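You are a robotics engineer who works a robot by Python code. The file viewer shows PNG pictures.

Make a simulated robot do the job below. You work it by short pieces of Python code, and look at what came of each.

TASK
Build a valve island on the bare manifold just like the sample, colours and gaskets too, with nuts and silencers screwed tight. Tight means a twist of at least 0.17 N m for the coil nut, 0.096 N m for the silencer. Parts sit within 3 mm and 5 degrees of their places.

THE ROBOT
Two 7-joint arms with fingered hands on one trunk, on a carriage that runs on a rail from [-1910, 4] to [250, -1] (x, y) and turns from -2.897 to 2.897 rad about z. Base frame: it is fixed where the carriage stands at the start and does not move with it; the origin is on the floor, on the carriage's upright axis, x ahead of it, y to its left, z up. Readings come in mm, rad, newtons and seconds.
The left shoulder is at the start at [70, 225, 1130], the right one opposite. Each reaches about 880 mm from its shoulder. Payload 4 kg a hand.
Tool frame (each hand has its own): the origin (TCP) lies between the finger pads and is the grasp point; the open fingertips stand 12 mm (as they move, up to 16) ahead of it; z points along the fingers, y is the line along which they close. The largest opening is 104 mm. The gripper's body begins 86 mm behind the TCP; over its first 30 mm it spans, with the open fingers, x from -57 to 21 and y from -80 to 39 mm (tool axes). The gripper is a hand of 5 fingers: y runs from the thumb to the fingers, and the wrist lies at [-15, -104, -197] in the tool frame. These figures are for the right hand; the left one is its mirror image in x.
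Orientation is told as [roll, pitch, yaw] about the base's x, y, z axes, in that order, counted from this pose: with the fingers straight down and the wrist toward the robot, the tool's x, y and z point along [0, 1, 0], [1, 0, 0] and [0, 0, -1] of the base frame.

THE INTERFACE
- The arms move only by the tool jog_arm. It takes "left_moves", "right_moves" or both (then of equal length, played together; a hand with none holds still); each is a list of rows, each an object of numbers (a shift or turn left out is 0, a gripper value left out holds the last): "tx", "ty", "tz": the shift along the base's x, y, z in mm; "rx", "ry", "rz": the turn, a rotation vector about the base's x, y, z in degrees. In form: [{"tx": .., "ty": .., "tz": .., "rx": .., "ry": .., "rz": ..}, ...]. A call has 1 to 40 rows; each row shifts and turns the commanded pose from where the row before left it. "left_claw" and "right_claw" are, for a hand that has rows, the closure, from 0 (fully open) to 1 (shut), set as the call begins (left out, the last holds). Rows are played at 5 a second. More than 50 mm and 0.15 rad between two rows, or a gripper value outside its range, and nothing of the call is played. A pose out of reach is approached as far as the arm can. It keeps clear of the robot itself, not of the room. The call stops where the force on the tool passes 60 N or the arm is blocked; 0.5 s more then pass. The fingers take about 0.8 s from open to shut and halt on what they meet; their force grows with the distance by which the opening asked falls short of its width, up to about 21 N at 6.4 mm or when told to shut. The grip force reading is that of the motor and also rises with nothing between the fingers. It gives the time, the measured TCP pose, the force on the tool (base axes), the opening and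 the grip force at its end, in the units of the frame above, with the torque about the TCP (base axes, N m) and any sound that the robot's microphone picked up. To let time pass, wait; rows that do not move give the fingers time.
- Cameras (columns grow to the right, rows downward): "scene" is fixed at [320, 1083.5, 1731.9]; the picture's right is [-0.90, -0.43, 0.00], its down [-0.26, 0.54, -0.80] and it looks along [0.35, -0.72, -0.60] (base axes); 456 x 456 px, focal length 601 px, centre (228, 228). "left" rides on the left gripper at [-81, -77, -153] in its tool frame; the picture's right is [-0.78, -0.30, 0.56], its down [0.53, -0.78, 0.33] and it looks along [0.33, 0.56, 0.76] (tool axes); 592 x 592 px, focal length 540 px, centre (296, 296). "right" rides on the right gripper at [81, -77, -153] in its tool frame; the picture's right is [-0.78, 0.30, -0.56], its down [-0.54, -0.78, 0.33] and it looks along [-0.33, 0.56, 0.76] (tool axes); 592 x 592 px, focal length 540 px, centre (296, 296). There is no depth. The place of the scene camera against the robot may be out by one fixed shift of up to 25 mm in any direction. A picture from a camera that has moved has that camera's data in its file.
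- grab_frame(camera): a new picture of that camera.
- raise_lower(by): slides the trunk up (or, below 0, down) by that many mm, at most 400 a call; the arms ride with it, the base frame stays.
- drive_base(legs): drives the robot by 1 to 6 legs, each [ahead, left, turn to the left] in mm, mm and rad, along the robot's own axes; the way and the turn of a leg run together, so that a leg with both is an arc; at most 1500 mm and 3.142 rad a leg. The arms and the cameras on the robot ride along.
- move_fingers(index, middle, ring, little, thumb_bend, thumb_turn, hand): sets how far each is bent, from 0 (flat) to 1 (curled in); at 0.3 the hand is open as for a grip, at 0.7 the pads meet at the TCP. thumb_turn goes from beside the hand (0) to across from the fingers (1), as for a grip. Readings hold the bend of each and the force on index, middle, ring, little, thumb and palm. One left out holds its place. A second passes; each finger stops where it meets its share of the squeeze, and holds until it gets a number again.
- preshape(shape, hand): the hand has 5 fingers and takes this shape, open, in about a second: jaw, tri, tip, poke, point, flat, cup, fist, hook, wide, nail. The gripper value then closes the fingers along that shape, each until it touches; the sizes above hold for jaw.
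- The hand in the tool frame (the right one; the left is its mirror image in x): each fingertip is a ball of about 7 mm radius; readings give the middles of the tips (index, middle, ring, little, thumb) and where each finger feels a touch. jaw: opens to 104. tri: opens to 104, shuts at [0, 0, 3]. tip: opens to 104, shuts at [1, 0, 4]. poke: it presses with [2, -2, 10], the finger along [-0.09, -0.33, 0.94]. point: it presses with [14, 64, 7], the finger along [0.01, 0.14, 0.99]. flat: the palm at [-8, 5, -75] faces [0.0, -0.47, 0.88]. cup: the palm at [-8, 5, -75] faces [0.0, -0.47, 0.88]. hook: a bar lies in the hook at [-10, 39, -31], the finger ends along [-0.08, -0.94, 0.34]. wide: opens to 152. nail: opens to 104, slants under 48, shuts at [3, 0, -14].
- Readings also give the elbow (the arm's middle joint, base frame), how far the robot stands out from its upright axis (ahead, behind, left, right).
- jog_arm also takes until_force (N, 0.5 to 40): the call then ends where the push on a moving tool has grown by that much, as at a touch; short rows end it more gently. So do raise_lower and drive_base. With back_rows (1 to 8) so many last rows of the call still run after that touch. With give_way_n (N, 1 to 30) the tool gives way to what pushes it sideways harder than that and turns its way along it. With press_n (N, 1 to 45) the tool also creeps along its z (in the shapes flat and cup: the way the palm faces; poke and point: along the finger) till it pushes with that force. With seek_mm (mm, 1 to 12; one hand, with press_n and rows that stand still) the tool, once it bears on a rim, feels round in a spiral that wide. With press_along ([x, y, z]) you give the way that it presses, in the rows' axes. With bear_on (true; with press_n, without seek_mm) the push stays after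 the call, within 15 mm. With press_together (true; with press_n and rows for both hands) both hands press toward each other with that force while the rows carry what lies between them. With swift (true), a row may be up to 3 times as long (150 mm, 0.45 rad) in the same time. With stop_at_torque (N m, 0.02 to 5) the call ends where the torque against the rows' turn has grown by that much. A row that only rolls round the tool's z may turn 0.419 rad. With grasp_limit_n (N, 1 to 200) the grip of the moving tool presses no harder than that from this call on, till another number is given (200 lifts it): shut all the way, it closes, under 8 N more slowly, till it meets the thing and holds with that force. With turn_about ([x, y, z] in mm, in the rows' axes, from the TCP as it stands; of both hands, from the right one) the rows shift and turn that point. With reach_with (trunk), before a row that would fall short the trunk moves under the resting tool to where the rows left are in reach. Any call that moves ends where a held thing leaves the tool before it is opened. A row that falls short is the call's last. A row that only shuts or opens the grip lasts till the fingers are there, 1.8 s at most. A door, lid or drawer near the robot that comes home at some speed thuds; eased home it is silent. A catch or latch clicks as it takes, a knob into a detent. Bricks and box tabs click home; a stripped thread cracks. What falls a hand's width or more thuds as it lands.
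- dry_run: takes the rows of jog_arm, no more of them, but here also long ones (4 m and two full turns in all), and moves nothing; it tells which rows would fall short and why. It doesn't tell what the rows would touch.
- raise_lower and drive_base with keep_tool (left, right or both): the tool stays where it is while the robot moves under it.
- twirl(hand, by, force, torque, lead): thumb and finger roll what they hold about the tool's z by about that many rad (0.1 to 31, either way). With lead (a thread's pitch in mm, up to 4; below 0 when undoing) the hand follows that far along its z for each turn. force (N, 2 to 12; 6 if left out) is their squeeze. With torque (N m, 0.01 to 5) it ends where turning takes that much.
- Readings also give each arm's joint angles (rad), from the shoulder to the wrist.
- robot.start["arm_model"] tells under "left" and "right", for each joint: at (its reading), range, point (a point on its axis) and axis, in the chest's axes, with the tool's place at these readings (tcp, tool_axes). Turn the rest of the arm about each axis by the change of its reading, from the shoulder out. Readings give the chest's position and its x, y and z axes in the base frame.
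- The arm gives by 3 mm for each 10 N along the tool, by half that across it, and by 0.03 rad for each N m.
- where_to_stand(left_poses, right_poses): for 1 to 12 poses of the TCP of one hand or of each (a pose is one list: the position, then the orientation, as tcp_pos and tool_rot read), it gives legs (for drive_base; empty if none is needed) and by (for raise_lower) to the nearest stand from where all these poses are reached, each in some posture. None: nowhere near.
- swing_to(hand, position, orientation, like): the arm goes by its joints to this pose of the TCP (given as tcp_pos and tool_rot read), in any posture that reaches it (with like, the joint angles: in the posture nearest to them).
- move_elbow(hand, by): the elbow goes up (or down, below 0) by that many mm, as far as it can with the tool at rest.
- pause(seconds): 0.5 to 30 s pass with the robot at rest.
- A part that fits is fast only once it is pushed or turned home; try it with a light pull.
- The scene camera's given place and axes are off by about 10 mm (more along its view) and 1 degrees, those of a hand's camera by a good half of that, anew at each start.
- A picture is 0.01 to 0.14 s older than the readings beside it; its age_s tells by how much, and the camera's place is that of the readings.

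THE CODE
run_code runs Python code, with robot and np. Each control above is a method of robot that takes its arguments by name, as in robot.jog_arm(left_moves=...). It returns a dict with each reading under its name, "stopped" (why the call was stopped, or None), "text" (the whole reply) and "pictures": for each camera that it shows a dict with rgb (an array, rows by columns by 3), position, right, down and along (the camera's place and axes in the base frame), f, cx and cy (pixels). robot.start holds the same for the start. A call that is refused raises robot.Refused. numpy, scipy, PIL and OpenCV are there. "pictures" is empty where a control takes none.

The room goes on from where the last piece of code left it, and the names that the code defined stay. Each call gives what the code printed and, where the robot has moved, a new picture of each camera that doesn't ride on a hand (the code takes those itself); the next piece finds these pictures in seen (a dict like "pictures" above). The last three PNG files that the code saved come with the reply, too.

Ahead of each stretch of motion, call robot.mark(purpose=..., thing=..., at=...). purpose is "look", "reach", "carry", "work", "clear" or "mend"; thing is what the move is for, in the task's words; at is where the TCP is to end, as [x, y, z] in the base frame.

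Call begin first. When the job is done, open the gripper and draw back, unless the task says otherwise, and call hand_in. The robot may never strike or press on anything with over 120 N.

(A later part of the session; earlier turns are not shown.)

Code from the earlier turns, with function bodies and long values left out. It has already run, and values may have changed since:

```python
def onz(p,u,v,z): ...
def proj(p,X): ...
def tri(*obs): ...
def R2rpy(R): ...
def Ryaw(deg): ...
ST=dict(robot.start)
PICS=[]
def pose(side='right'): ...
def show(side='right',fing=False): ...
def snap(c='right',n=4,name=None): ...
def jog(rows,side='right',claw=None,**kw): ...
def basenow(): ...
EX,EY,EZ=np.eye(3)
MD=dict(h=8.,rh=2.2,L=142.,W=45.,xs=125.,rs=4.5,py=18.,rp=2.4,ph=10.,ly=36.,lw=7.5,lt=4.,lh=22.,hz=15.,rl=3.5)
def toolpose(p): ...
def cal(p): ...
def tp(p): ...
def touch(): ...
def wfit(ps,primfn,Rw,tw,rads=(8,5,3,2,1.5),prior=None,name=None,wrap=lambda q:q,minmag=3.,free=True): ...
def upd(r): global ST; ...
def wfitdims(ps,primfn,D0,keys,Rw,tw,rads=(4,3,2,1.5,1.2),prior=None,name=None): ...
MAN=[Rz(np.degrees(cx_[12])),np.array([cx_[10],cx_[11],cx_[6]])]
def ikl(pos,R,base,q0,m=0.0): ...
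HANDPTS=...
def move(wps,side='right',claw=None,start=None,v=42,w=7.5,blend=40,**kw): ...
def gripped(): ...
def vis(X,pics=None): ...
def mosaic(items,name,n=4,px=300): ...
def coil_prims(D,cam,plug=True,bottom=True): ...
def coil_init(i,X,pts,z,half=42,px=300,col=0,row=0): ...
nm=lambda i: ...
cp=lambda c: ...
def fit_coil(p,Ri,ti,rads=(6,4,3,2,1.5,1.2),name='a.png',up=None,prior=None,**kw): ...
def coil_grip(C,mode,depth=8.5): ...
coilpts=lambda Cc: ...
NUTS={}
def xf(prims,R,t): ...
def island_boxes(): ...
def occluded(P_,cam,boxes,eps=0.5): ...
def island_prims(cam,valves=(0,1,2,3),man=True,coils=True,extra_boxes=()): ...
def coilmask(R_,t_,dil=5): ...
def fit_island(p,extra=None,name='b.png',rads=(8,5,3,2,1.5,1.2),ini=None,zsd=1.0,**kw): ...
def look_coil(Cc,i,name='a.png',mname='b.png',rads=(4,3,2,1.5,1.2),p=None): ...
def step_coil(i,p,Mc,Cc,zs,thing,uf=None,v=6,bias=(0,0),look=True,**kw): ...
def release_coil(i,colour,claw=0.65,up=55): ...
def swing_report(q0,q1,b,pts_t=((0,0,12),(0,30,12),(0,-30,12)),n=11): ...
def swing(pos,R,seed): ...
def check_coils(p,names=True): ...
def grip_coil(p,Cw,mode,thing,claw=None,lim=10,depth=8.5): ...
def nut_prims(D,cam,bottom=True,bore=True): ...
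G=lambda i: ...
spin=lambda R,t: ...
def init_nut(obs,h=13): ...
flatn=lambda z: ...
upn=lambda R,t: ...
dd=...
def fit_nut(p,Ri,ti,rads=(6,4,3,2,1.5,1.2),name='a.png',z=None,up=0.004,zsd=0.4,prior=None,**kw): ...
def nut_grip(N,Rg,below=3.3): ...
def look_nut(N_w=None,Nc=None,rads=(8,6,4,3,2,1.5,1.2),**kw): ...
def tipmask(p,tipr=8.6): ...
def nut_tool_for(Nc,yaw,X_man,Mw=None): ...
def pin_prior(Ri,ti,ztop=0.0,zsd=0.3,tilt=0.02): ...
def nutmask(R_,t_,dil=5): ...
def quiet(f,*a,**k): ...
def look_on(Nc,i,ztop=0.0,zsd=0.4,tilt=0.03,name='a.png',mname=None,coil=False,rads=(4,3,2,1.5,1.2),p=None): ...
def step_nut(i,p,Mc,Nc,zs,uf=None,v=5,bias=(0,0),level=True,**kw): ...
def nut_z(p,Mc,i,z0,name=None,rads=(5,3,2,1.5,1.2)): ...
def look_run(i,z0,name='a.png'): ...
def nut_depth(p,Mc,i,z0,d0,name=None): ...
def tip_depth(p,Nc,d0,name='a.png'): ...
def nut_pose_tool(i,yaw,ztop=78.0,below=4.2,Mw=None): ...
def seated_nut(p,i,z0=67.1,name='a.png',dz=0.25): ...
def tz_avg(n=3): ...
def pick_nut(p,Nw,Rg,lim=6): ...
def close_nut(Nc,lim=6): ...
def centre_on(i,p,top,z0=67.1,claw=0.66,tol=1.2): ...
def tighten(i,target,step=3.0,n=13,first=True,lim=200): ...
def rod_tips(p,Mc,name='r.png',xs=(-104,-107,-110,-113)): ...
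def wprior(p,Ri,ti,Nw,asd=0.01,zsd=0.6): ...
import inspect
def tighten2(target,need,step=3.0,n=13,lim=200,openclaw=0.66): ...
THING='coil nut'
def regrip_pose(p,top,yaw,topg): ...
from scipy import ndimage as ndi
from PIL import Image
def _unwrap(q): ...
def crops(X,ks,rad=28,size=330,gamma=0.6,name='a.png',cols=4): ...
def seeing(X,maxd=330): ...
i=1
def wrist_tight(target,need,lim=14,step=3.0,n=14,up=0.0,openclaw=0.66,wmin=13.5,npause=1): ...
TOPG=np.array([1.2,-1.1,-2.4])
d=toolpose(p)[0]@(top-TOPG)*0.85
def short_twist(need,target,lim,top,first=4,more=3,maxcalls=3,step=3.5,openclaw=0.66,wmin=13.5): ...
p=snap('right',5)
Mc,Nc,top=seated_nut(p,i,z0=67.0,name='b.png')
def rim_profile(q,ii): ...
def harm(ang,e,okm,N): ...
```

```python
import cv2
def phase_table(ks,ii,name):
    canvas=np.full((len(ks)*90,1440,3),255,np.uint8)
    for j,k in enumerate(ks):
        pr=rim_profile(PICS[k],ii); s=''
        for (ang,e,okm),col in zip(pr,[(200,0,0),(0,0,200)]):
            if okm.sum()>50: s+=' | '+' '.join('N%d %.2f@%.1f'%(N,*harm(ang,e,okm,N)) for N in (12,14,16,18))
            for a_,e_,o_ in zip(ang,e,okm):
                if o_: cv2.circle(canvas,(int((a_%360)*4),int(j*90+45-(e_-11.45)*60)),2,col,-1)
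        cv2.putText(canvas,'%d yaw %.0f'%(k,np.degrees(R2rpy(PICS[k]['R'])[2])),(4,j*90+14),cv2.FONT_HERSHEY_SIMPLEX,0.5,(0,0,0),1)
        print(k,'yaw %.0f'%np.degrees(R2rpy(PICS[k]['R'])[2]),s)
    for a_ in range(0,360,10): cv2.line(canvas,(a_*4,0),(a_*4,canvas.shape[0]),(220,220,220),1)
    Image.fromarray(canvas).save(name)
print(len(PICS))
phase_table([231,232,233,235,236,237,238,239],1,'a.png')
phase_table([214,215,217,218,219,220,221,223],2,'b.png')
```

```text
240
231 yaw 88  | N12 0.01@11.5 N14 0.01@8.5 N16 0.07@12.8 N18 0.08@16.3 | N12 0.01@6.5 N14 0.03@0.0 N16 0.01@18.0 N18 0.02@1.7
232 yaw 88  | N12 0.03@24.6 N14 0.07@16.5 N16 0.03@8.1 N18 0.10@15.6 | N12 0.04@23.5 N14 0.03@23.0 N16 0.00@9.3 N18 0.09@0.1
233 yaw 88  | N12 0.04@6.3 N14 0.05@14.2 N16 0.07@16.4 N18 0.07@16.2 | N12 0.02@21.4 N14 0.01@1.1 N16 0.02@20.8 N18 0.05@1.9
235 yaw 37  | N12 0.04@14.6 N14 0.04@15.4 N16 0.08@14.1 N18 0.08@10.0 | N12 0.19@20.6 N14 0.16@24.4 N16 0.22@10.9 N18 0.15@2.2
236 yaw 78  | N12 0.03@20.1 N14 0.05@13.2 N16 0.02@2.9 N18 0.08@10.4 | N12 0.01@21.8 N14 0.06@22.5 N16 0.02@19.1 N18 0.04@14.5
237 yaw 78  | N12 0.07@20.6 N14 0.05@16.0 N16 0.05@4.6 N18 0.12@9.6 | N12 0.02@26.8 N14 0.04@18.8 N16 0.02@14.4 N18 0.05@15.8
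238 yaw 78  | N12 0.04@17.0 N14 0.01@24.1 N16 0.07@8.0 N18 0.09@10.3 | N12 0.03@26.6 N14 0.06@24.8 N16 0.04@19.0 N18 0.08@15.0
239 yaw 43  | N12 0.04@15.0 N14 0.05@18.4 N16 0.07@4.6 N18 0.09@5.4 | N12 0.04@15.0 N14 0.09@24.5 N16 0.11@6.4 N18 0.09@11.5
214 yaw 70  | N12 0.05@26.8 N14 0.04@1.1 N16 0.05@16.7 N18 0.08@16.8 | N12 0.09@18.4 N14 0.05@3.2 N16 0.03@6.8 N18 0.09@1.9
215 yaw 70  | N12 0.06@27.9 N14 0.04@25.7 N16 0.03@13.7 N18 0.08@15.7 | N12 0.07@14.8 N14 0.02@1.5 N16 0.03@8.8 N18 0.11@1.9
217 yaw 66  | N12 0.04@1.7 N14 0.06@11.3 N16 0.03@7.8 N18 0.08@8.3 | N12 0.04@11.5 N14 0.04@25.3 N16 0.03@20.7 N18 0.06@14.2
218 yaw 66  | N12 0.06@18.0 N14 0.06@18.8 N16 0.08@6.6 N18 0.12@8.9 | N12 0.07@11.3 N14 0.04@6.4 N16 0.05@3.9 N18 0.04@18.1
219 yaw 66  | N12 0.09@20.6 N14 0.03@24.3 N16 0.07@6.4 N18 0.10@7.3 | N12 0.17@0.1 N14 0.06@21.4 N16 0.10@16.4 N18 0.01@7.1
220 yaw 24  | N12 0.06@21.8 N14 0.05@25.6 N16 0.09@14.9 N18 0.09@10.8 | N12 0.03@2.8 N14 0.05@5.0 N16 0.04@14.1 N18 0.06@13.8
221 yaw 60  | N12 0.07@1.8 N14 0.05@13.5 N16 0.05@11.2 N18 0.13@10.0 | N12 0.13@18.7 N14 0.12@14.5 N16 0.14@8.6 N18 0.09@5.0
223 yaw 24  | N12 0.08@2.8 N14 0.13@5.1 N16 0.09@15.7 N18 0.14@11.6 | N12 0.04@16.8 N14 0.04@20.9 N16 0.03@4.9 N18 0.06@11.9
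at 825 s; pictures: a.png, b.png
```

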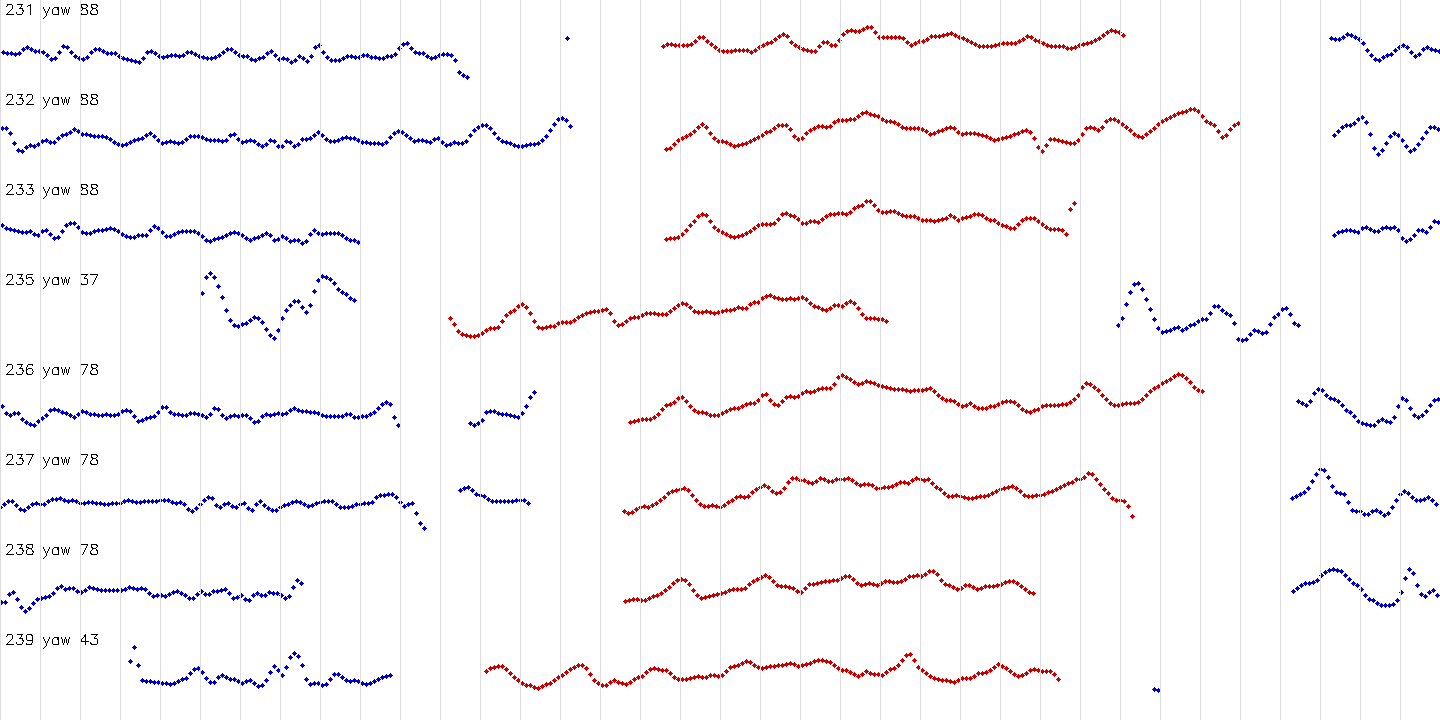

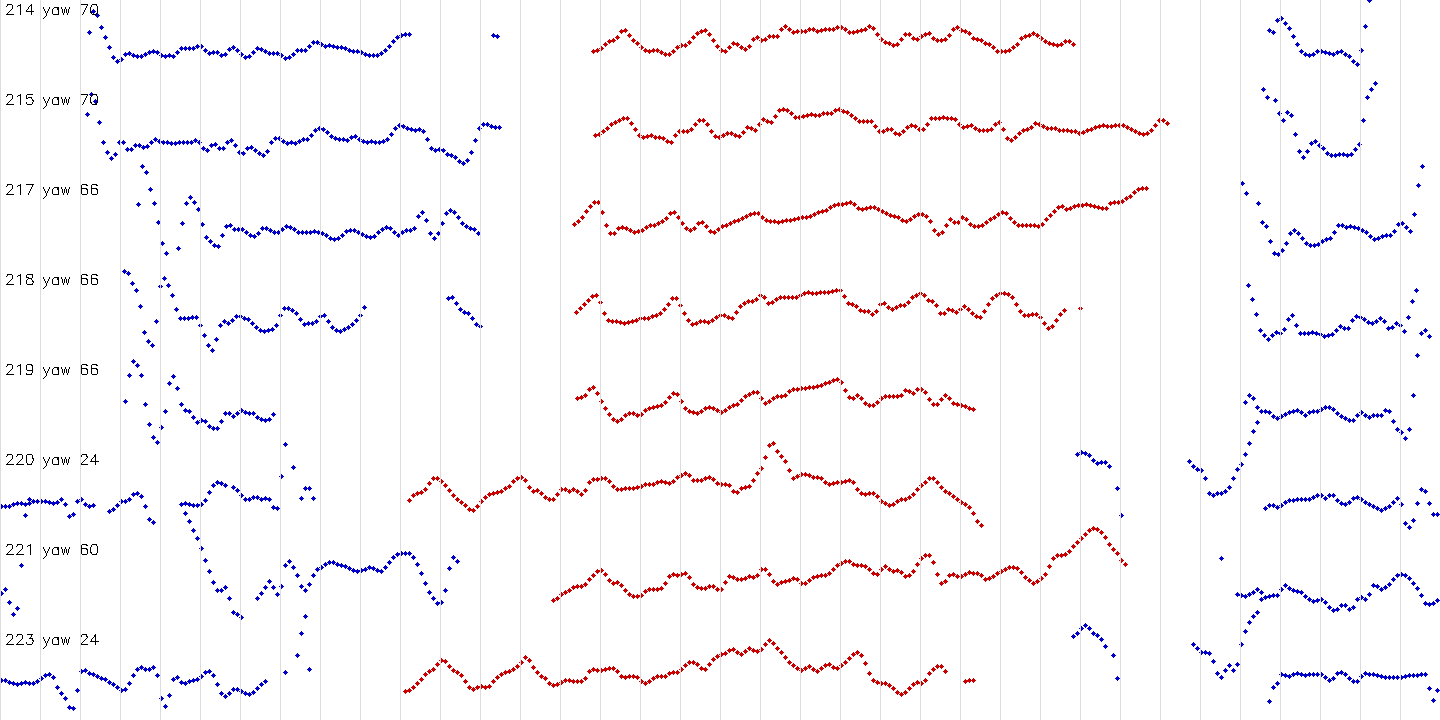

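```python
TOPG=np.array([0.6,-1.2,-2.3])
pg,Rg=regrip_pose(p,top,76,TOPG)
assert np.linalg.norm(pg-pose()[0])<9
robot.mark(purpose='work',thing='coil nut',at=[float(v) for v in pg])
move([(pg,Rg)],start=tp(p),v=10,w=8,blend=2); touch()
p=snap('right',5); p['mask']=tipmask(p); Mc,Nc,top=seated_nut(p,i,z0=67.0,name=None)
if np.abs(top-TOPG).max()>0.9:
    d=toolpose(p)[0]@(top-TOPG)*0.85
    r=jog([dict(tx=float(d[0]),ty=float(d[1]),tz=float(d[2])),{}],claw=0.69); show()
    p=snap('right',5); p['mask']=tipmask(p); Mc,Nc,top=seated_nut(p,i,z0=67.0,name=None)
if np.abs(top-TOPG).max()<1.2:
    r=jog([{}]*3,claw=1.0,grasp_limit_n=6); show(fing=True); touch()
    p=snap('right',4); p['mask']=tipmask(p); Mc,Nc,top=seated_nut(p,i,z0=67.0,name='b.png')
```

```text
t=826.4 stop=None pos=[854.4, -224.6, 966.5] rpy=[-0.46, 0.11, 76.2] F=[0.1, 0.2, 0.8] T=[0.01, 0.0, -0.02] w=34.2 gf=0.0
   q [-0.471, 0.979, 0.74, 1.714, 1.592, -1.428, -0.958] elbow [542.7, -422.2, 1098.1] miss [-0.83  0.49  0.05]
  touch None
  manifold pos=[878.1, -234.29, 892.14] yaw=-20.03 up=[-0.25, -0.04]
  nut off stem [ 0.85  0.33 66.99] top in tool [-0.71 -0.51 -3.04] inl 0.72
 coil 0 blue pos=[-75.01, 0.6, 33.96] yaw=-90.03 up=[0.89, -0.46] n 78 inl 0.83 sdyaw 0.09
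 coil 1 red pos=[-24.97, 1.16, 33.87] yaw=-90.90 up=[0.13, -0.65] n 66 inl 0.83 sdyaw 0.11
t=827.3 stop=None pos=[855.1, -227.4, 965.9] rpy=[-0.46, 0.11, 76.09] F=[-0.3, -0.1, 0.4] T=[0.0, -0.02, 0.02] w=31.5 gf=0.1
  manifold pos=[878.39, -235.47, 891.44] yaw=-20.04 up=[-0.21, 0.01]
  nut off stem [ 0.83  0.38 66.99] top in tool [-0.1  -0.93 -2.75] inl 0.82
 coil 0 blue pos=[-75.02, 0.65, 33.52] yaw=-89.93 up=[0.83, -0.28] n 76 inl 0.83 sdyaw 0.09
 coil 1 red pos=[-24.93, 1.16, 33.88] yaw=-91.02 up=[-0.04, -0.52] n 64 inl 0.91 sdyaw 0.10
t=829.1 stop=None pos=[855.4, -227.9, 965.9] rpy=[-0.46, 0.11, 76.09] F=[-0.9, 0.3, -0.1] T=[0.01, 0.01, 0.0] w=19.0 gf=5.6
  tips=[[0.3, 16.0, 4.0], [-7.6, -3.8, -55.0], [-25.1, -6.9, -63.1], [-36.5, -7.0, -67.5], [-0.6, -18.6, 2.8]] ff=[5.8, 0.0, 0.0, 0.0, 5.2, 0.0] bend=[0.62, 0.98, 1.0, 1.0, 0.62, 1.0] q=[-0.468, 0.983, 0.738, 1.71, 1.593, -1.428, -0.956] elbow=[542.7, -422.2, 1098.1]
  touch [[-0.5, 12.2, 4.4], None, None, None, [-0.2, -12.3, 2.8]]
  manifold pos=[877.72, -235.88, 891.28] yaw=-20.03 up=[-0.21, 0.08]
  nut off stem [ 1.43 -0.04 66.98] top in tool [-0.22 -0.9  -2.76] inl 0.84
 coil 0 blue pos=[-74.99, 0.58, 33.51] yaw=-89.79 up=[0.55, -0.19] n 75 inl 0.80 sdyaw 0.08
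 coil 1 red pos=[-24.6, 0.88, 33.55] yaw=-90.96 up=[0.52, -0.02] n 65 inl 0.88 sdyaw 0.10
at 829 s; pictures: scene, b.png
```

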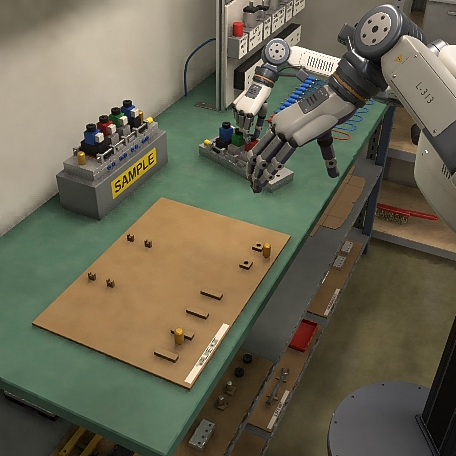

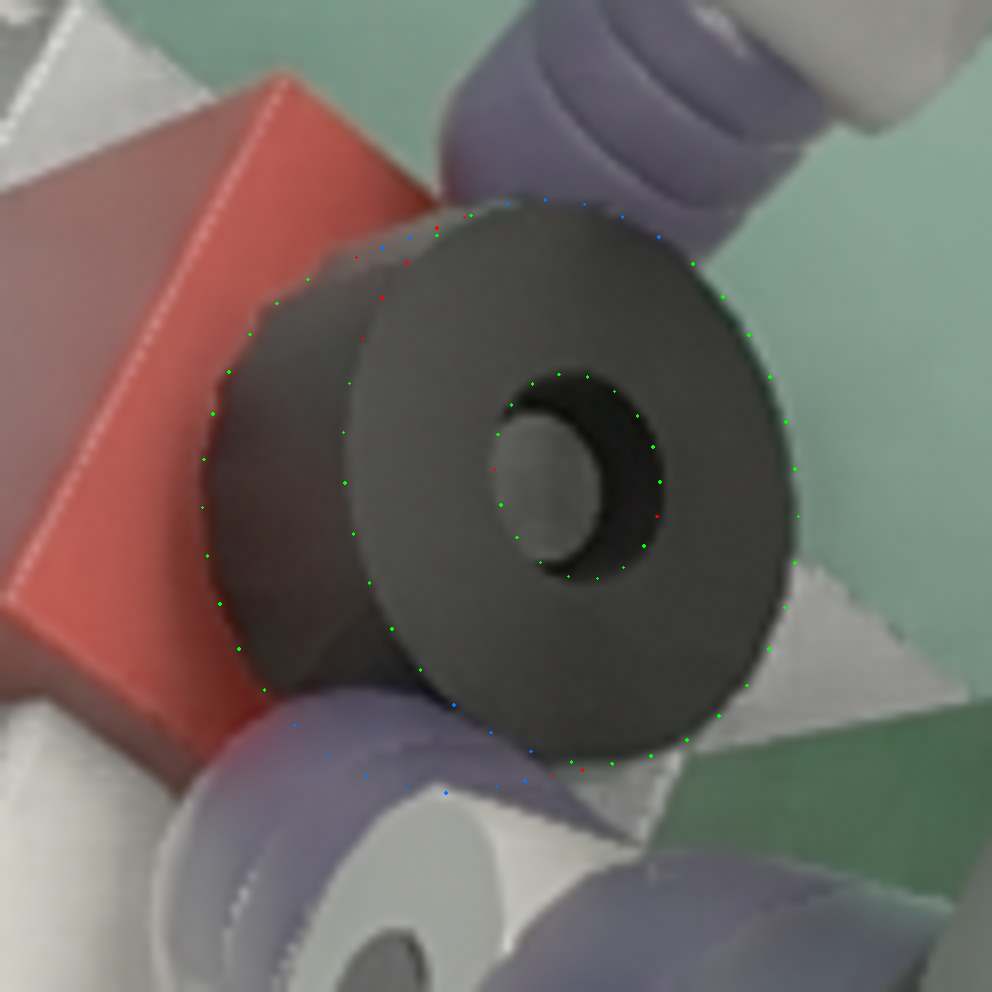

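```python
def one_twist(target,lim,n=11,step=3.0,shift=(0,0,0),openclaw=0.66,wmin=13.0,npause=2,need=None):
    robot.mark(purpose='work',thing=THING,at=[float(v) for v in pose()[0]])
    d=pose()[1]@np.array(shift,float)
    rows=[dict(tx=float(d[0]),ty=float(d[1]),tz=float(d[2]))]+[{'rz':-step}]*n
    r=jog(rows,claw=1.0,grasp_limit_n=lim,stop_at_torque=target,until_force=6); show(fing=True); touch(); v=[ST['right_wrist_torque'][2]]
    bad=lambda: ST['right_gripper_width']<wmin or np.hypot(*ST['right_contact_force'][:2])>5.5
    if not bad():
        for _ in range(npause):
            r=upd(robot.pause(seconds=0.5)); v.append(ST['right_wrist_torque'][2]); print('  F',ST.get('right_mean force'),'w',ST['right_gripper_width'],'tips',ST['right_fingertips'][0],ST['right_fingertips'][4])
            if bad(): break
    print('  Tz',v,'mean %.3f'%np.mean(v))
    if need is not None and not bad() and np.mean(v)<need: print('  still holding'); return v
    robot.mark(purpose='clear',thing=THING,at=[float(v_) for v_ in pose()[0]])
    r=jog([{}]*3,claw=openclaw); show(); touch(); return v
v=one_twist(0.19,16,shift=(-0.6,0,0))
p=snap('right',5); p['mask']=tipmask(p); Mc,Nc,top=seated_nut(p,i,z0=67.0,name='b.png'); phase_table([len(PICS)-3,len(PICS)-2,len(PICS)-1],1,'a.png')
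```

```text
t=832.5 stop=stopped in row 12 (right hand): the torque grew by the amount asked; the commanded pose is now the measured one pos=[856.0, -227.0, 967.0] rpy=[-0.4, -0.11, 44.4] F=[2.0, -3.4, 1.5] T=[0.05, -0.08, 0.17] w=16.9 gf=15.8
  tips=[[1.2, 14.5, 3.9], [-8.0, -1.9, -59.8], [-25.1, -4.4, -65.8], [-36.7, -5.8, -71.3], [0.7, -16.9, 3.3]] ff=[16.8, 0.0, 0.0, 0.0, 17.8, 0.1] bend=[0.64, 1.0, 1.0, 1.0, 0.63, 1.0] q=[-0.553, 0.86, 0.824, 1.934, 1.258, -1.269, -0.353] elbow=[501.9, -419.8, 1074.2]
  touch [[1.6, 10.6, 5.2], None, None, None, [0.7, -13.7, 2.9]]
  F [1.64, -2.66, 0.7] w 16.9 tips [1.2, 14.5, 3.9] [0.7, -16.9, 3.3]
  F [2.36, -2.26, 1.09] w 16.9 tips [1.2, 14.5, 3.9] [0.7, -16.9, 3.3]
  Tz [0.17, 0.19, 0.19] mean 0.183
t=835.3 stop=None pos=[855.6, -225.4, 967.3] rpy=[-0.29, 0.17, 44.12] F=[-0.2, -0.4, -0.2] T=[-0.01, -0.01, 0.01] w=35.3 gf=0.3
  touch None
  manifold pos=[877.48, -235.03, 891.09] yaw=-20.09 up=[-0.1, 0.06]
  nut off stem [ 0.94  0.13 66.99] top in tool [-0.03 -1.28 -2.13] inl 0.92
 coil 0 blue pos=[-75.1, -0.09, 35.65] yaw=-90.07 up=[0.31, -0.09] n 69 inl 0.90 sdyaw 0.10
 coil 1 red pos=[-25.32, 0.33, 34.83] yaw=-90.87 up=[-0.18, 0.25] n 51 inl 0.92 sdyaw 0.17
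 coil 2 green pos=[25.27, 0.7, 33.88] yaw=-88.73 up=[-0.14, -0.02] n 18 inl 0.94 sdyaw 0.58
241 yaw 76  | N12 0.01@2.6 N14 0.03@8.6 N16 0.04@22.3 N18 0.08@5.0 | N12 0.02@1.7 N14 0.00@3.7 N16 0.03@0.7 N18 0.05@10.2
242 yaw 76  | N12 0.03@21.7 N14 0.03@1.1 N16 0.07@3.7 N18 0.09@4.5 | N12 0.06@18.2 N14 0.01@16.1 N16 0.04@5.4 N18 0.03@4.4
243 yaw 44  | N12 0.04@3.5 N14 0.07@17.3 N16 0.06@4.5 N18 0.09@5.5 | N12 0.01@5.9 N14 0.05@17.8 N16 0.08@2.4 N18 0.12@9.6
at 835 s; pictures: scene, b.png, a.png
```

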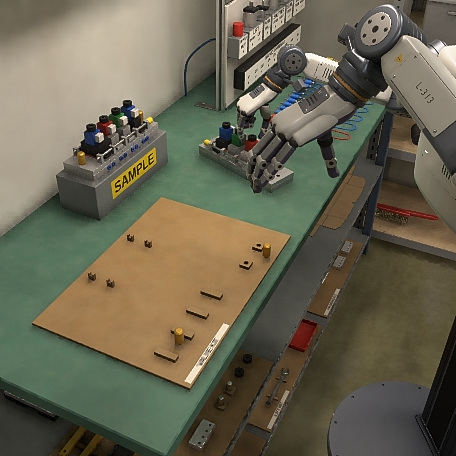

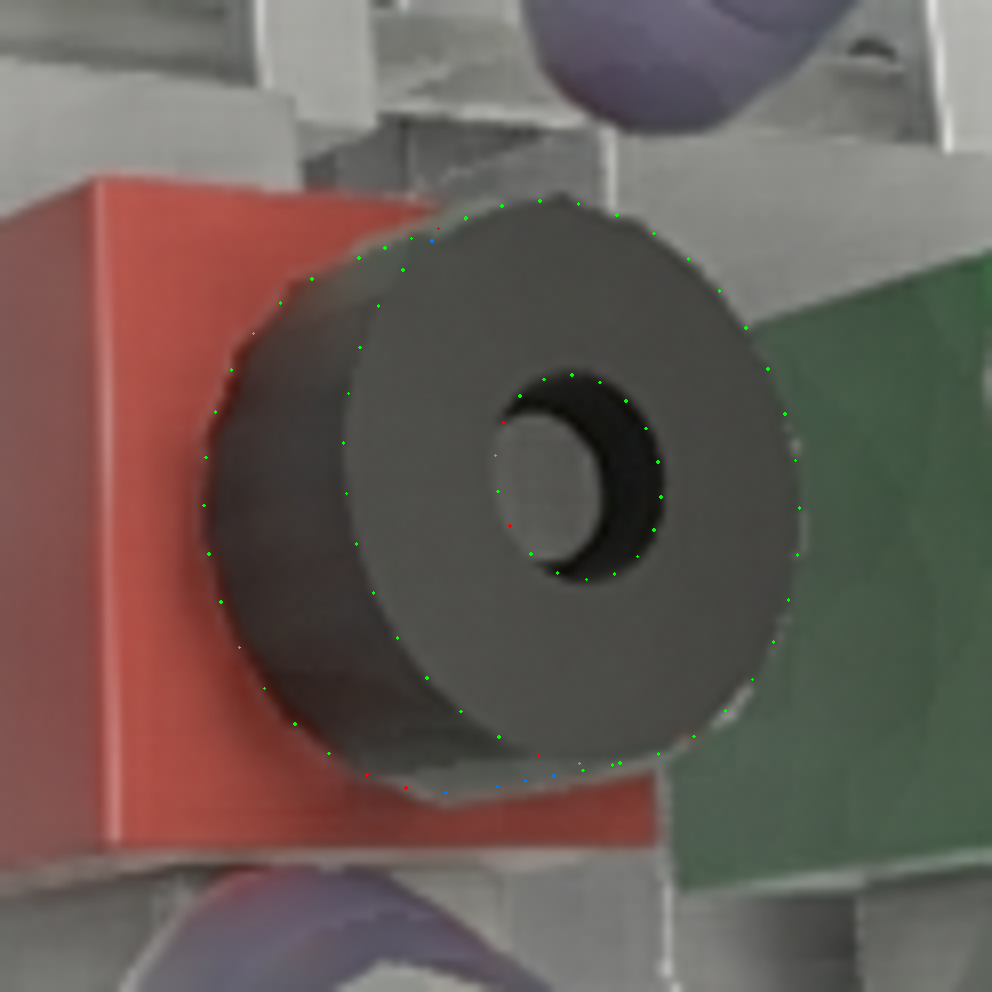

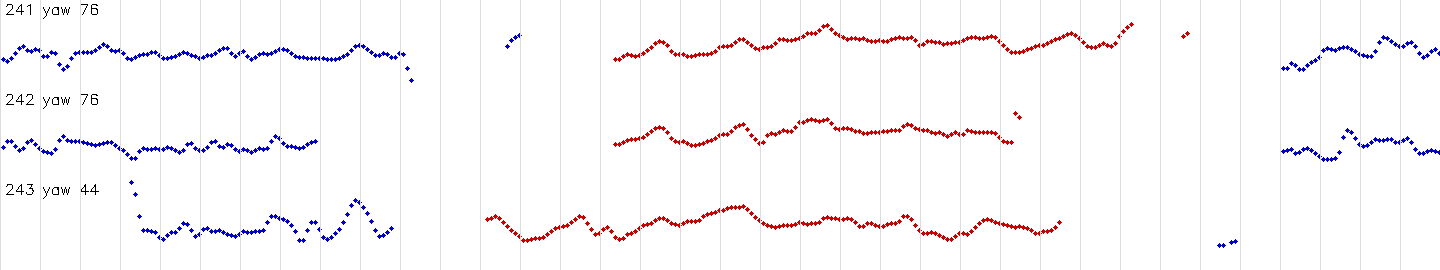

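```python
NUTS[1]=0.19
```

```text
at 835 s; pictures: none, as the robot has not moved
```

```python
SD=dict(r=8.9,r2=6.2,hs=8.0,h1=34.0,h2=37.0,rs=4.5)
def sil_prims(D,cam,stud=True,bottom=True):
    a=np.degrees(np.arctan2(cam[1],cam[0])); dh=np.hypot(cam[0],cam[1])
    pr=[('C',(0,0,D['h2']),EX,EY,D['r2'],22),('Y',(0,0,D['hs']+7),(0,0,D['h1']-0.5),D['r'],9),('C',(0,0,D['h1']),EX,EY,D['r'],16,a-95,a+95)]
    if (cam[2]-D['h2'])/dh>(D['h2']-D['h1'])/(D['r']-D['r2'])*1.15: pr.append(('C',(0,0,D['h1']),EX,EY,D['r'],14,a+100,a+260))
    if bottom: pr.append(('C',(0,0,D['hs']),EX,EY,D['r'],12,a-70,a+70))
    if stud and (D['r']-D['rs'])*cam[2]/dh<D['hs']-1.5: pr.append(('C',(0,0,0),EX,EY,D['rs'],6,a-40,a+40))
    return pr
def nomask(k):
    q=dict(PICS[k]); q['mask']=None; return q
def tri_top(ks,uvs): return tri([cal(PICS[k]) for k in ks],uvs) if False else None
# start values from the bright top discs
def top_blob(k,X):
    q=cal(PICS[k]); u=proj(q,np.array(X,float)); a=PICS[k]['rgb']; y0,y1,x0,x1=max(0,int(u[1])-60),int(u[1])+60,max(0,int(u[0])-60),int(u[0])+60
    c=a[y0:y1,x0:x1]; m=(c[...,0]>c[...,2]*1.9)&(c[...,1]>c[...,2]*1.6); g=c[...,1]*m; th=np.percentile(g[m],72); mm=cv2.morphologyEx(((g>=th)&m).astype(np.uint8),cv2.MORPH_OPEN,np.ones((3,3)))
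    ys,xs=np.nonzero(mm); return np.array([xs.mean()+x0+.5,ys.mean()+y0+.5])
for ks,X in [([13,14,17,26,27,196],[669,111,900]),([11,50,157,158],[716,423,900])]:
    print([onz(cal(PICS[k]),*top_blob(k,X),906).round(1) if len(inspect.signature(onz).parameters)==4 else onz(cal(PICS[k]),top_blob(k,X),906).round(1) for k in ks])
```

```text
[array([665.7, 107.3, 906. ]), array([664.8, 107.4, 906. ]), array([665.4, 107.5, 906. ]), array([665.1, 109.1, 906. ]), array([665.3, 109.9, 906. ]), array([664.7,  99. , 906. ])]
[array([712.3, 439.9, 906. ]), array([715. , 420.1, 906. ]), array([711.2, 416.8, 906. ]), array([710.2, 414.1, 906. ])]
at 835 s; pictures: none, as the robot has not moved
```

```python
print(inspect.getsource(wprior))
ps=[nomask(k) for k in [26,14,196,13,17,27,195]]
pri=lambda R_,t_: np.r_[R_[:2,2]/0.003,(t_[2]-869.2)/0.3,R_[1,0]/0.01]
S1w=wfit(ps,lambda c:sil_prims(SD,c),np.eye(3),np.array([666,110,869.2]),rads=(12,8,5,3),prior=pri,minmag=2.)
S1w,dd=wfitdims(ps,sil_prims,SD,['r','r2','hs','h1','h2','rs'],*S1w,rads=(6,4,3,2,1.5,1.2),prior=pri,name='s'); SD.update(dd)
```

```text
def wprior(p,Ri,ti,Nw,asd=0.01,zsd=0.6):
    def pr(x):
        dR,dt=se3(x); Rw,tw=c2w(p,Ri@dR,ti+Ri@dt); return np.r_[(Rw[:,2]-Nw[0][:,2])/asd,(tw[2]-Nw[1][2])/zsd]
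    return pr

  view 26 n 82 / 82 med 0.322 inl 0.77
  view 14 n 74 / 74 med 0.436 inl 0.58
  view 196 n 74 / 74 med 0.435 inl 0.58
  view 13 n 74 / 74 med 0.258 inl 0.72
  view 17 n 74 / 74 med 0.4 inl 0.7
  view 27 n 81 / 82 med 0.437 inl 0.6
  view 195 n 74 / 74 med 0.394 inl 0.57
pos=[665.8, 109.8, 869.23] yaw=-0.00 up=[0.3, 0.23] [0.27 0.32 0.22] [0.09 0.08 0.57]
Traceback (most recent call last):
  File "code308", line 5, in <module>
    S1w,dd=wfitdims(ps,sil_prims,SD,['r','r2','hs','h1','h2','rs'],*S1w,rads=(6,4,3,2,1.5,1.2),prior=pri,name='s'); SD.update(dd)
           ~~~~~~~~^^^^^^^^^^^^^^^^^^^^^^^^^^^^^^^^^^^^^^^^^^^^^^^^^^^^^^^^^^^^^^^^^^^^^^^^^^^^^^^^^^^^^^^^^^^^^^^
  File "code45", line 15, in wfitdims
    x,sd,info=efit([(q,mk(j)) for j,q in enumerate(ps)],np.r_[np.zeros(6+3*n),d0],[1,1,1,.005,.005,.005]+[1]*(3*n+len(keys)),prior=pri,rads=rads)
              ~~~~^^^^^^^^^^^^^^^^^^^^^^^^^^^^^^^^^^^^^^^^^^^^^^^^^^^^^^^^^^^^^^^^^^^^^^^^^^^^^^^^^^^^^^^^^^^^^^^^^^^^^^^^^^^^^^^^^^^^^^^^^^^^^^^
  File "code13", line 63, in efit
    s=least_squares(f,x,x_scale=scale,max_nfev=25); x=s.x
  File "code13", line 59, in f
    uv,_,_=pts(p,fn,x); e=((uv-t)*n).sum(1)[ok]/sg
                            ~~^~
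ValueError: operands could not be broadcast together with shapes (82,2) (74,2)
at 835 s; pictures: none, as the robot has not moved
```

```python
def sil_prims(D,cam,stud=True,bottom=True):
    a=np.degrees(np.arctan2(cam[1],cam[0])); dh=np.hypot(cam[0],cam[1])
    pr=[('C',(0,0,D['h2']),EX,EY,D['r2'],22),('Y',(0,0,D['hs']+7),(0,0,D['h1']-0.5),D['r'],9),('C',(0,0,D['h1']),EX,EY,D['r'],16,a-95,a+95)]
    if (cam[2]-37)/dh>1.3: pr.append(('C',(0,0,D['h1']),EX,EY,D['r'],14,a+100,a+260))
    if bottom: pr.append(('C',(0,0,D['hs']),EX,EY,D['r'],12,a-70,a+70))
    if stud and cam[2]/dh<1.4: pr.append(('C',(0,0,0),EX,EY,D['rs'],6,a-40,a+40))
    return pr
S1w,dd=wfitdims(ps,sil_prims,SD,['r','r2','hs','h1','h2','rs'],np.eye(3),S1w[1],rads=(5,4,3,2,1.5,1.2),prior=pri,name='s'); SD.update(dd)
```

```text
view 26 n 79 / 82 med 0.187 inl 0.92
  view 14 n 71 / 74 med 0.24 inl 0.73
  view 196 n 72 / 74 med 0.215 inl 0.85
  view 13 n 72 / 74 med 0.232 inl 0.78
  view 17 n 73 / 74 med 0.183 inl 0.78
  view 27 n 77 / 82 med 0.15 inl 0.87
  view 195 n 73 / 74 med 0.156 inl 0.92
pos=[665.98, 110.2, 869.41] yaw=0.00 up=[-0.08, -0.24] {'r': 8.89, 'r2': 5.43, 'hs': 6.91, 'h1': 34.28, 'h2': 36.97, 'rs': 3.85} [0.02 0.02 0.16 0.15 0.15 0.16]
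at 835 s; pictures: s0.png, s1.png, s2.png
```

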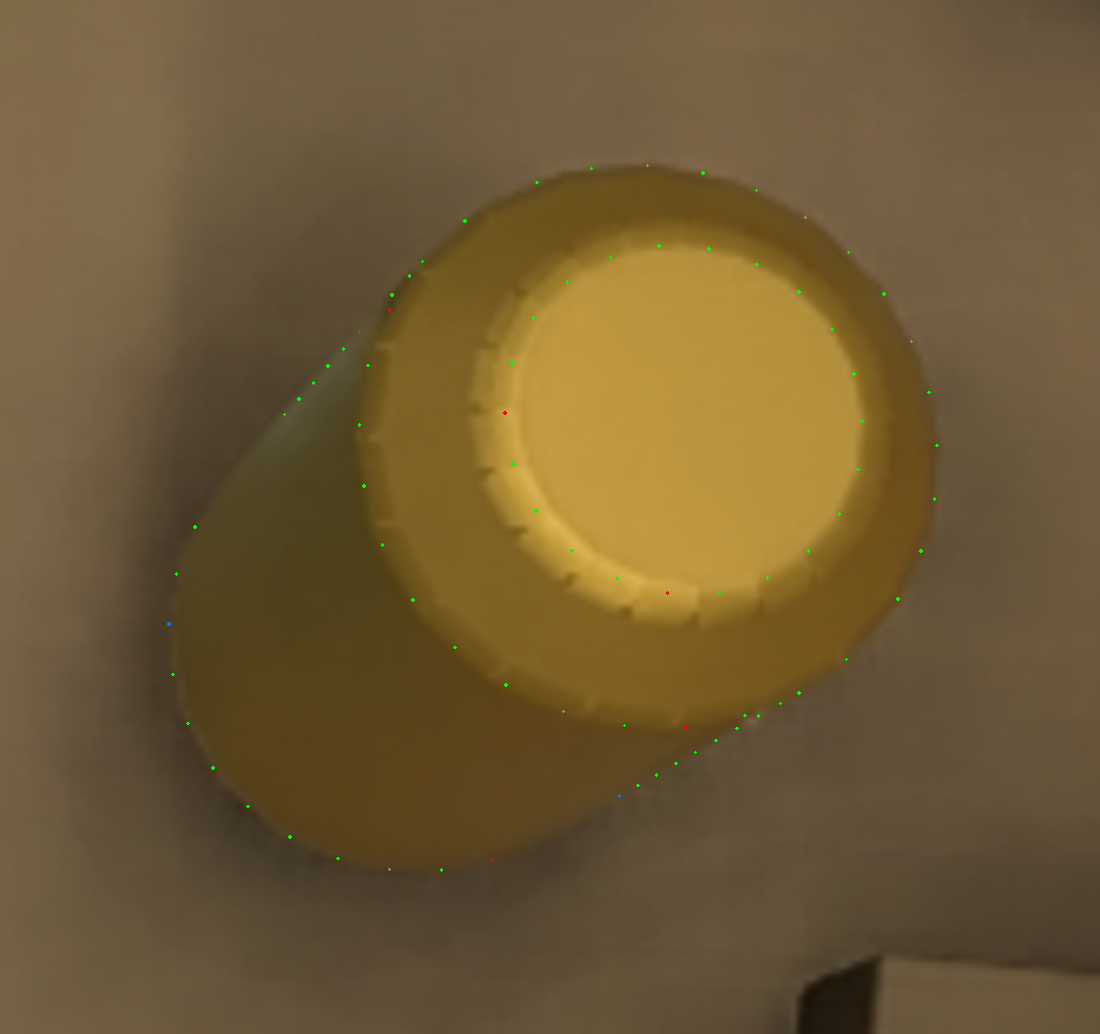

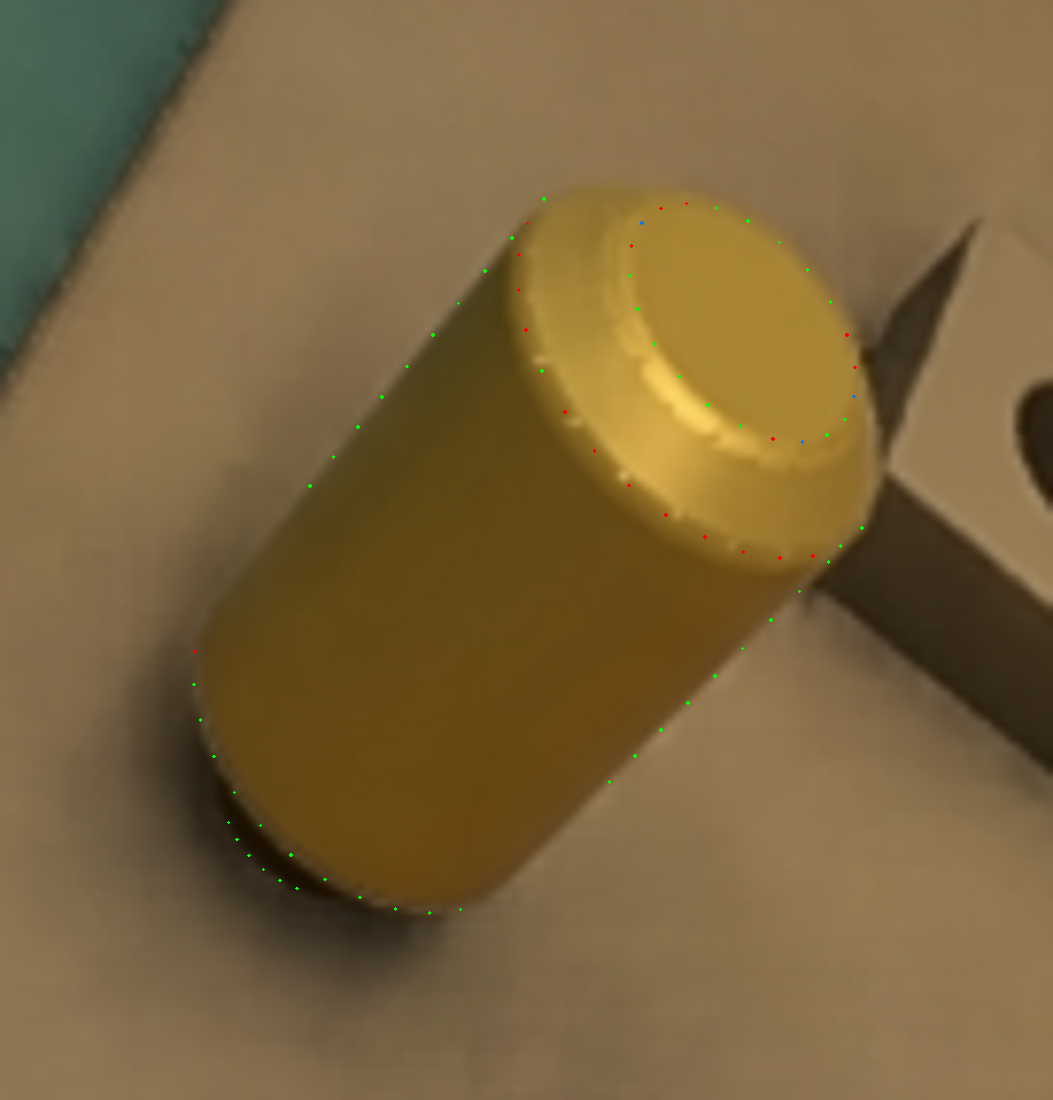

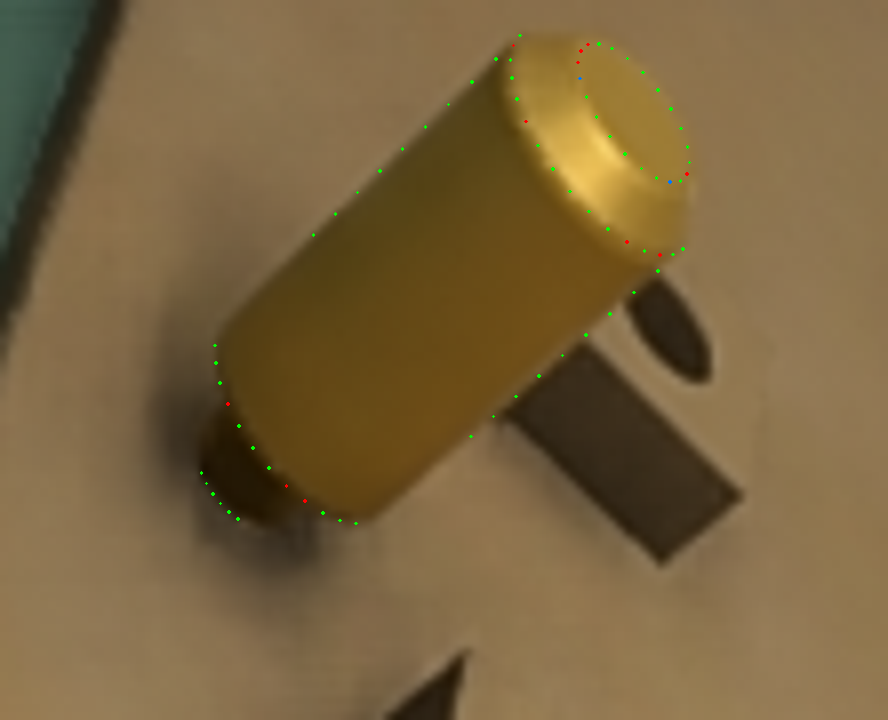

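```python
ps2=[nomask(k) for k in [158,157,50,11]]
S2w=wfit(ps2,lambda c:sil_prims(SD,c),np.eye(3),np.array([713,421,869.2]),rads=(12,8,5,3,2,1.5),prior=pri,minmag=2.)
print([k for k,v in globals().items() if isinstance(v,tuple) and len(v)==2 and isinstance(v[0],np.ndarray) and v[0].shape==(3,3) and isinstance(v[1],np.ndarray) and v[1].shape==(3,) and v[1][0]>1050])
def brass_at(k):
    a=PICS[k]['rgb']; m=(a[...,0]>a[...,2]*2.0)&(a[...,1]>a[...,2]*1.6)&(a[...,0]>a[...,1]*1.22)&(a[...,0]<a[...,1]*1.6)&(a[...,0]>50)
    m=cv2.morphologyEx(m.astype(np.uint8),cv2.MORPH_OPEN,np.ones((5,5))); n,lab,st,ce=cv2.connectedComponentsWithStats(m)
    return [(int(s[4]),c) for s,c in zip(st[1:],ce[1:]) if s[4]>250]
cand=[]
for k,q in enumerate(PICS):
    if q['cam']!='right': continue
    for ar,c in brass_at(k):
        qq=cal(q); dv=qq['along']+qq['right']*(c[0]-296)/540+qq['down']*(c[1]-296)/540
        if dv[0]>0.05:
            X=qq['position']+dv*(1160-qq['position'][0])/dv[0]
            if 940<X[2]<1060 and abs(X[1])<200: cand.append((k,ar,c.round(),X.round()))
for c in cand: print(c)
```

```text
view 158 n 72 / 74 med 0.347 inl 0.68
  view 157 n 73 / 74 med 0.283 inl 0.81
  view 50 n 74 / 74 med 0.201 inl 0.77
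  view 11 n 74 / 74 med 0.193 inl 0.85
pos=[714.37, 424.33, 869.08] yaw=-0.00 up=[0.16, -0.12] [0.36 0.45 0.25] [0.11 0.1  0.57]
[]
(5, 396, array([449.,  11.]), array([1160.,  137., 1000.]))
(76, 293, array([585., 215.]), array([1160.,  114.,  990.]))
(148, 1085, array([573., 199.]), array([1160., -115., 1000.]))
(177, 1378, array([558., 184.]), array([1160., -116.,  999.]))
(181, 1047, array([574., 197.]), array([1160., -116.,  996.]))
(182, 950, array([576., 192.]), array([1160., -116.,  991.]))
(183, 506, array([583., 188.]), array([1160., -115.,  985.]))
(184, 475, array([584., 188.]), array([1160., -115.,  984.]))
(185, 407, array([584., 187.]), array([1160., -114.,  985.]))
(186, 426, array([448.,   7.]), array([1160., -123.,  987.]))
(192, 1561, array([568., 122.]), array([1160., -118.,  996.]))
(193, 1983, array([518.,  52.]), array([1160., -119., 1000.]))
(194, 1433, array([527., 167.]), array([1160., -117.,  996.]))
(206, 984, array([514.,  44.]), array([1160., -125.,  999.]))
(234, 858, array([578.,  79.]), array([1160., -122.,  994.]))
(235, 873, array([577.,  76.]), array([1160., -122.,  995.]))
at 835 s; pictures: none, as the robot has not moved
```

```python
ims=[]
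for k,c in [(177,(558,184)),(193,(518,52)),(194,(527,167)),(192,(560,122)),(5,(449,25)),(76,(570,215)),(206,(514,44)),(235,(565,76))]:
    a=(255*(np.clip(PICS[k]['rgb'],0,255)/255)**0.7).astype(np.uint8)
    ims.append(np.array(Image.fromarray(a).transform((330,330),Image.EXTENT,(c[0]-50,c[1]-50,c[0]+50,c[1]+50),Image.BICUBIC)))
Image.fromarray(np.vstack([np.hstack(ims[:4]),np.hstack(ims[4:])])).save('a.png')
print(MD)
```

```text
{'h': np.float64(7.997688906976667), 'rh': np.float64(2.3935321345440705), 'L': np.float64(141.93167028106558), 'W': np.float64(44.814010920576294), 'xs': np.float64(124.7685581683104), 'rs': np.float64(5.279781190280686), 'py': np.float64(17.99888259099666), 'rp': np.float64(2.4452531074782144), 'ph': 10.0, 'ly': np.float64(36.05592536150247), 'lw': np.float64(6.854641811374953), 'lt': np.float64(3.7725441784242877), 'lh': np.float64(21.51935321566054), 'hz': 15.0, 'rl': 3.4, 'zh': np.float64(0.30113291199996484)}
at 835 s; pictures: a.png
```

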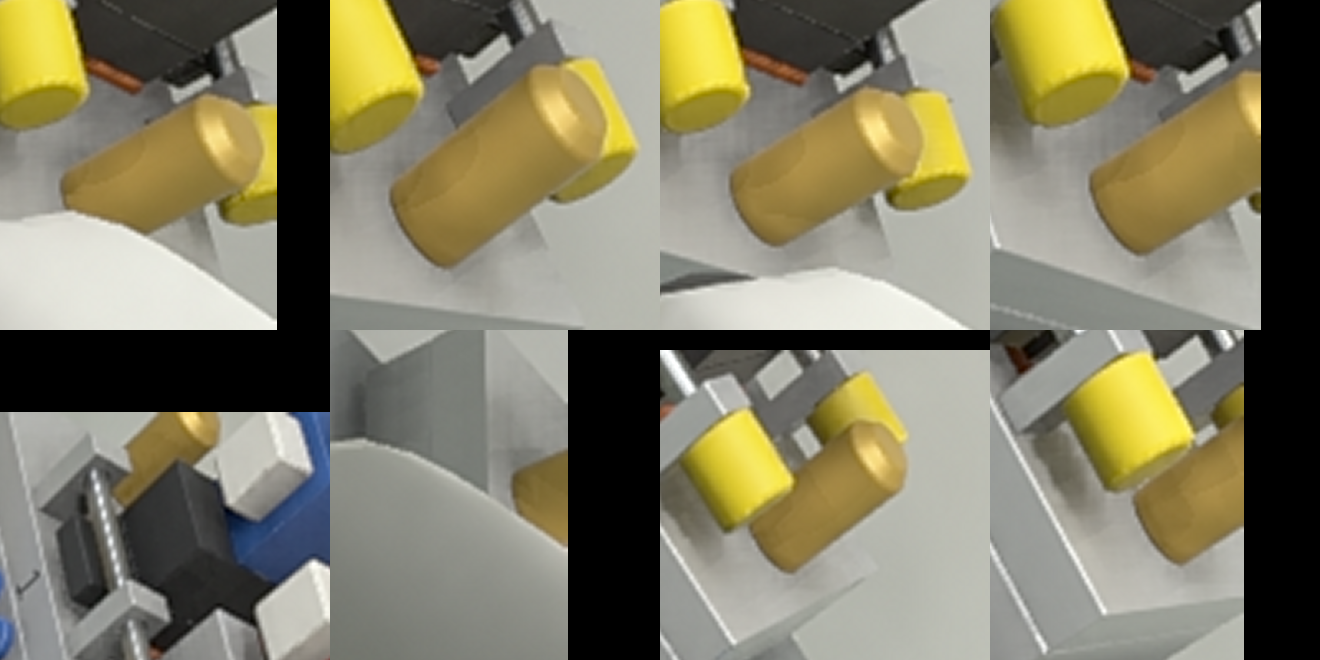

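```python
print(HANDPTS)
am=robot.start['arm_model']['right']; print({k:(v if k!='joints' else [j['range'] for j in v]) for k,v in am.items()} if isinstance(am,dict) else am)
print(basenow())
```

```text
[[   0.    0.   12.]
 [   0.   62.   12.]
 [   0.  -62.   12.]
 [ -55.   45.  -60.]
 [  22.   45.  -90.]
 [ -55.  -80. -100.]
 [  22.  -80. -100.]
 [ 100.  -85. -160.]
 [ -15. -104. -197.]]
{'at': [1.45054, 0.8868, -0.79587, 1.78006, -1.99596, 1.78093, -2.47767], 'range': [[-1.15192, 2.96706], [-0.40143, 2.56563], [-2.56563, 2.56563], [0.03491, 2.51327], [-2.86234, 2.86234], [-2.00713, 2.00713], [-3.00197, 3.00197]], 'point': [[70.0, -155.0, 0.0], [70.0, -225.0, 0.0], [134.0, -304.1, -7.7], [296.0, -479.5, -13.2], [361.0, -431.1, 52.5], [467.5, -299.9, 189.6], [500.6, -299.9, 145.7]], 'axis': [[0.0, -1.0, 0.0], [-0.1199, 0.0, -0.9928], [0.6274, -0.775, -0.0757], [-0.4527, -0.4421, 0.7744], [0.4894, 0.6027, 0.6302], [-0.4923, 0.7875, -0.3709], [0.6019, 0.0002, -0.7986]], 'slides': [False, False, False, False, False, False, False], 'tcp': [571.9, -284.9, -7.6], 'tool_axes': [[-0.0002, 1.0, 0.0], [1.0, 0.0002, 0.0001], [0.0001, 0.0, -1.0]]}
(243.4, np.float64(35.08542745383008), 1261.6)
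at 835 s; pictures: none, as the robot has not moved
```

```python
Xm=MAN[0]@np.array([-124.8,0,25])+MAN[1]; print(Xm)
q00=np.array(ST['right_joint angles']); print(q00)
for h,bx,cz in [(35,243.4,1262),(15,243.4,1262),(0,243.4,1262),(-20,243.4,1262),(-40,243.4,1262)]:
    q=q00.copy(); print('heading',h)
    for yw in [44,20,0,-20,-40,-60,-80,-90,-100,-115]:
        for _ in range(2): q,e,el=ikl(Xm,Ryaw(yw),(bx,h,cz),q,m=0.08)
        if yw in (0,-40,-80,-100,-115): print('  ',yw,q.round(2),e,el.round())
```

```text
[ 760.63 -191.54  916.08]
[-0.55  0.86  0.82  1.94  1.25 -1.27 -0.34]
heading 35
   0 [-0.48  0.33  0.64  2.4   0.36 -1.48  0.39] 0.0 [ 391. -321.  973.]
   -40 [-0.22  0.19  0.45  2.38 -0.26 -1.84  0.83] 0.0 [ 425. -235.  934.]
   -80 [ 0.17 -0.17  0.57  2.19 -0.95 -1.93  0.94] 0.0 [464. -64. 933.]
   -100 [ 0.37 -0.26  0.72  2.08 -1.2  -1.93  1.1 ] 0.0 [495.  -6. 958.]
   -115 [ 0.52 -0.3   0.86  1.99 -1.36 -1.93  1.26] 0.0 [523.  28. 983.]
heading 15
   0 [-0.05  0.41  0.07  2.24  0.21 -1.58  0.41] 0.0 [ 409. -329.  950.]
   -40 [ 0.09  0.19 -0.05  2.18 -0.37 -1.88  0.85] 0.0 [ 432. -247.  931.]
   -80 [ 0.27 -0.25  0.16  1.95 -1.03 -1.93  1.05] 0.0 [452. -91. 950.]
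   -100 [ 0.34 -0.32  0.26  1.85 -1.16 -1.93  1.29] 20.5 [466. -67. 963.]
   -115 [ 0.38 -0.32  0.33  1.78 -1.17 -1.93  1.49] 46.5 [478. -65. 968.]
heading 0
   0 [ 0.2   0.18 -0.18  2.06  0.08 -1.59  0.24] 0.0 [ 399. -281.  937.]
   -40 [ 0.24 -0.03 -0.26  1.97 -0.5  -1.78  0.75] 0.0 [ 414. -209.  937.]
   -80 [ 0.35 -0.32 -0.11  1.72 -0.99 -1.93  1.15] 0.0 [ 443. -115.  967.]
   -100 [ 0.36 -0.32 -0.08  1.66 -1.02 -1.93  1.44] 35.4 [ 445. -116.  967.]
   -115 [ 0.37 -0.32 -0.04  1.62 -1.01 -1.93  1.66] 62.3 [ 448. -117.  969.]
heading -20
   0 [ 0.37 -0.12 -0.42  1.77 -0.02 -1.51  0.09] 0.0 [ 379. -236.  955.]
   -40 [ 0.35 -0.3  -0.46  1.67 -0.58 -1.63  0.68] 0.0 [ 389. -175.  966.]
   -80 [ 0.51 -0.32 -0.55  1.41 -0.68 -1.93  1.39] 12.8 [ 432. -183.  991.]
   -100 [ 0.51 -0.32 -0.52  1.35 -0.67 -1.93  1.68] 48.5 [ 433. -184.  992.]
   -115 [ 0.53 -0.32 -0.49  1.29 -0.61 -1.93  1.92] 74.0 [ 439. -187.  996.]
heading -40
   0 [ 0.52 -0.32 -0.7   1.43  0.06 -1.37  0.1 ] 0.0 [ 361. -236.  993.]
   -40 [ 0.67 -0.32 -0.99  1.32 -0.16 -1.6   1.01] 0.0 [ 388. -254. 1019.]
   -80 [ 1.18 -0.32 -1.57  1.1   0.63 -1.78  2.08] 18.1 [ 458. -309. 1142.]
   -100 [ 1.21 -0.32 -1.57  1.07  0.78 -1.85  2.37] 39.5 [ 460. -311. 1150.]
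   -115 [ 1.24 -0.32 -1.57  1.02  0.92 -1.87  2.6 ] 52.8 [ 463. -313. 1158.]
at 835 s; pictures: none, as the robot has not moved
```

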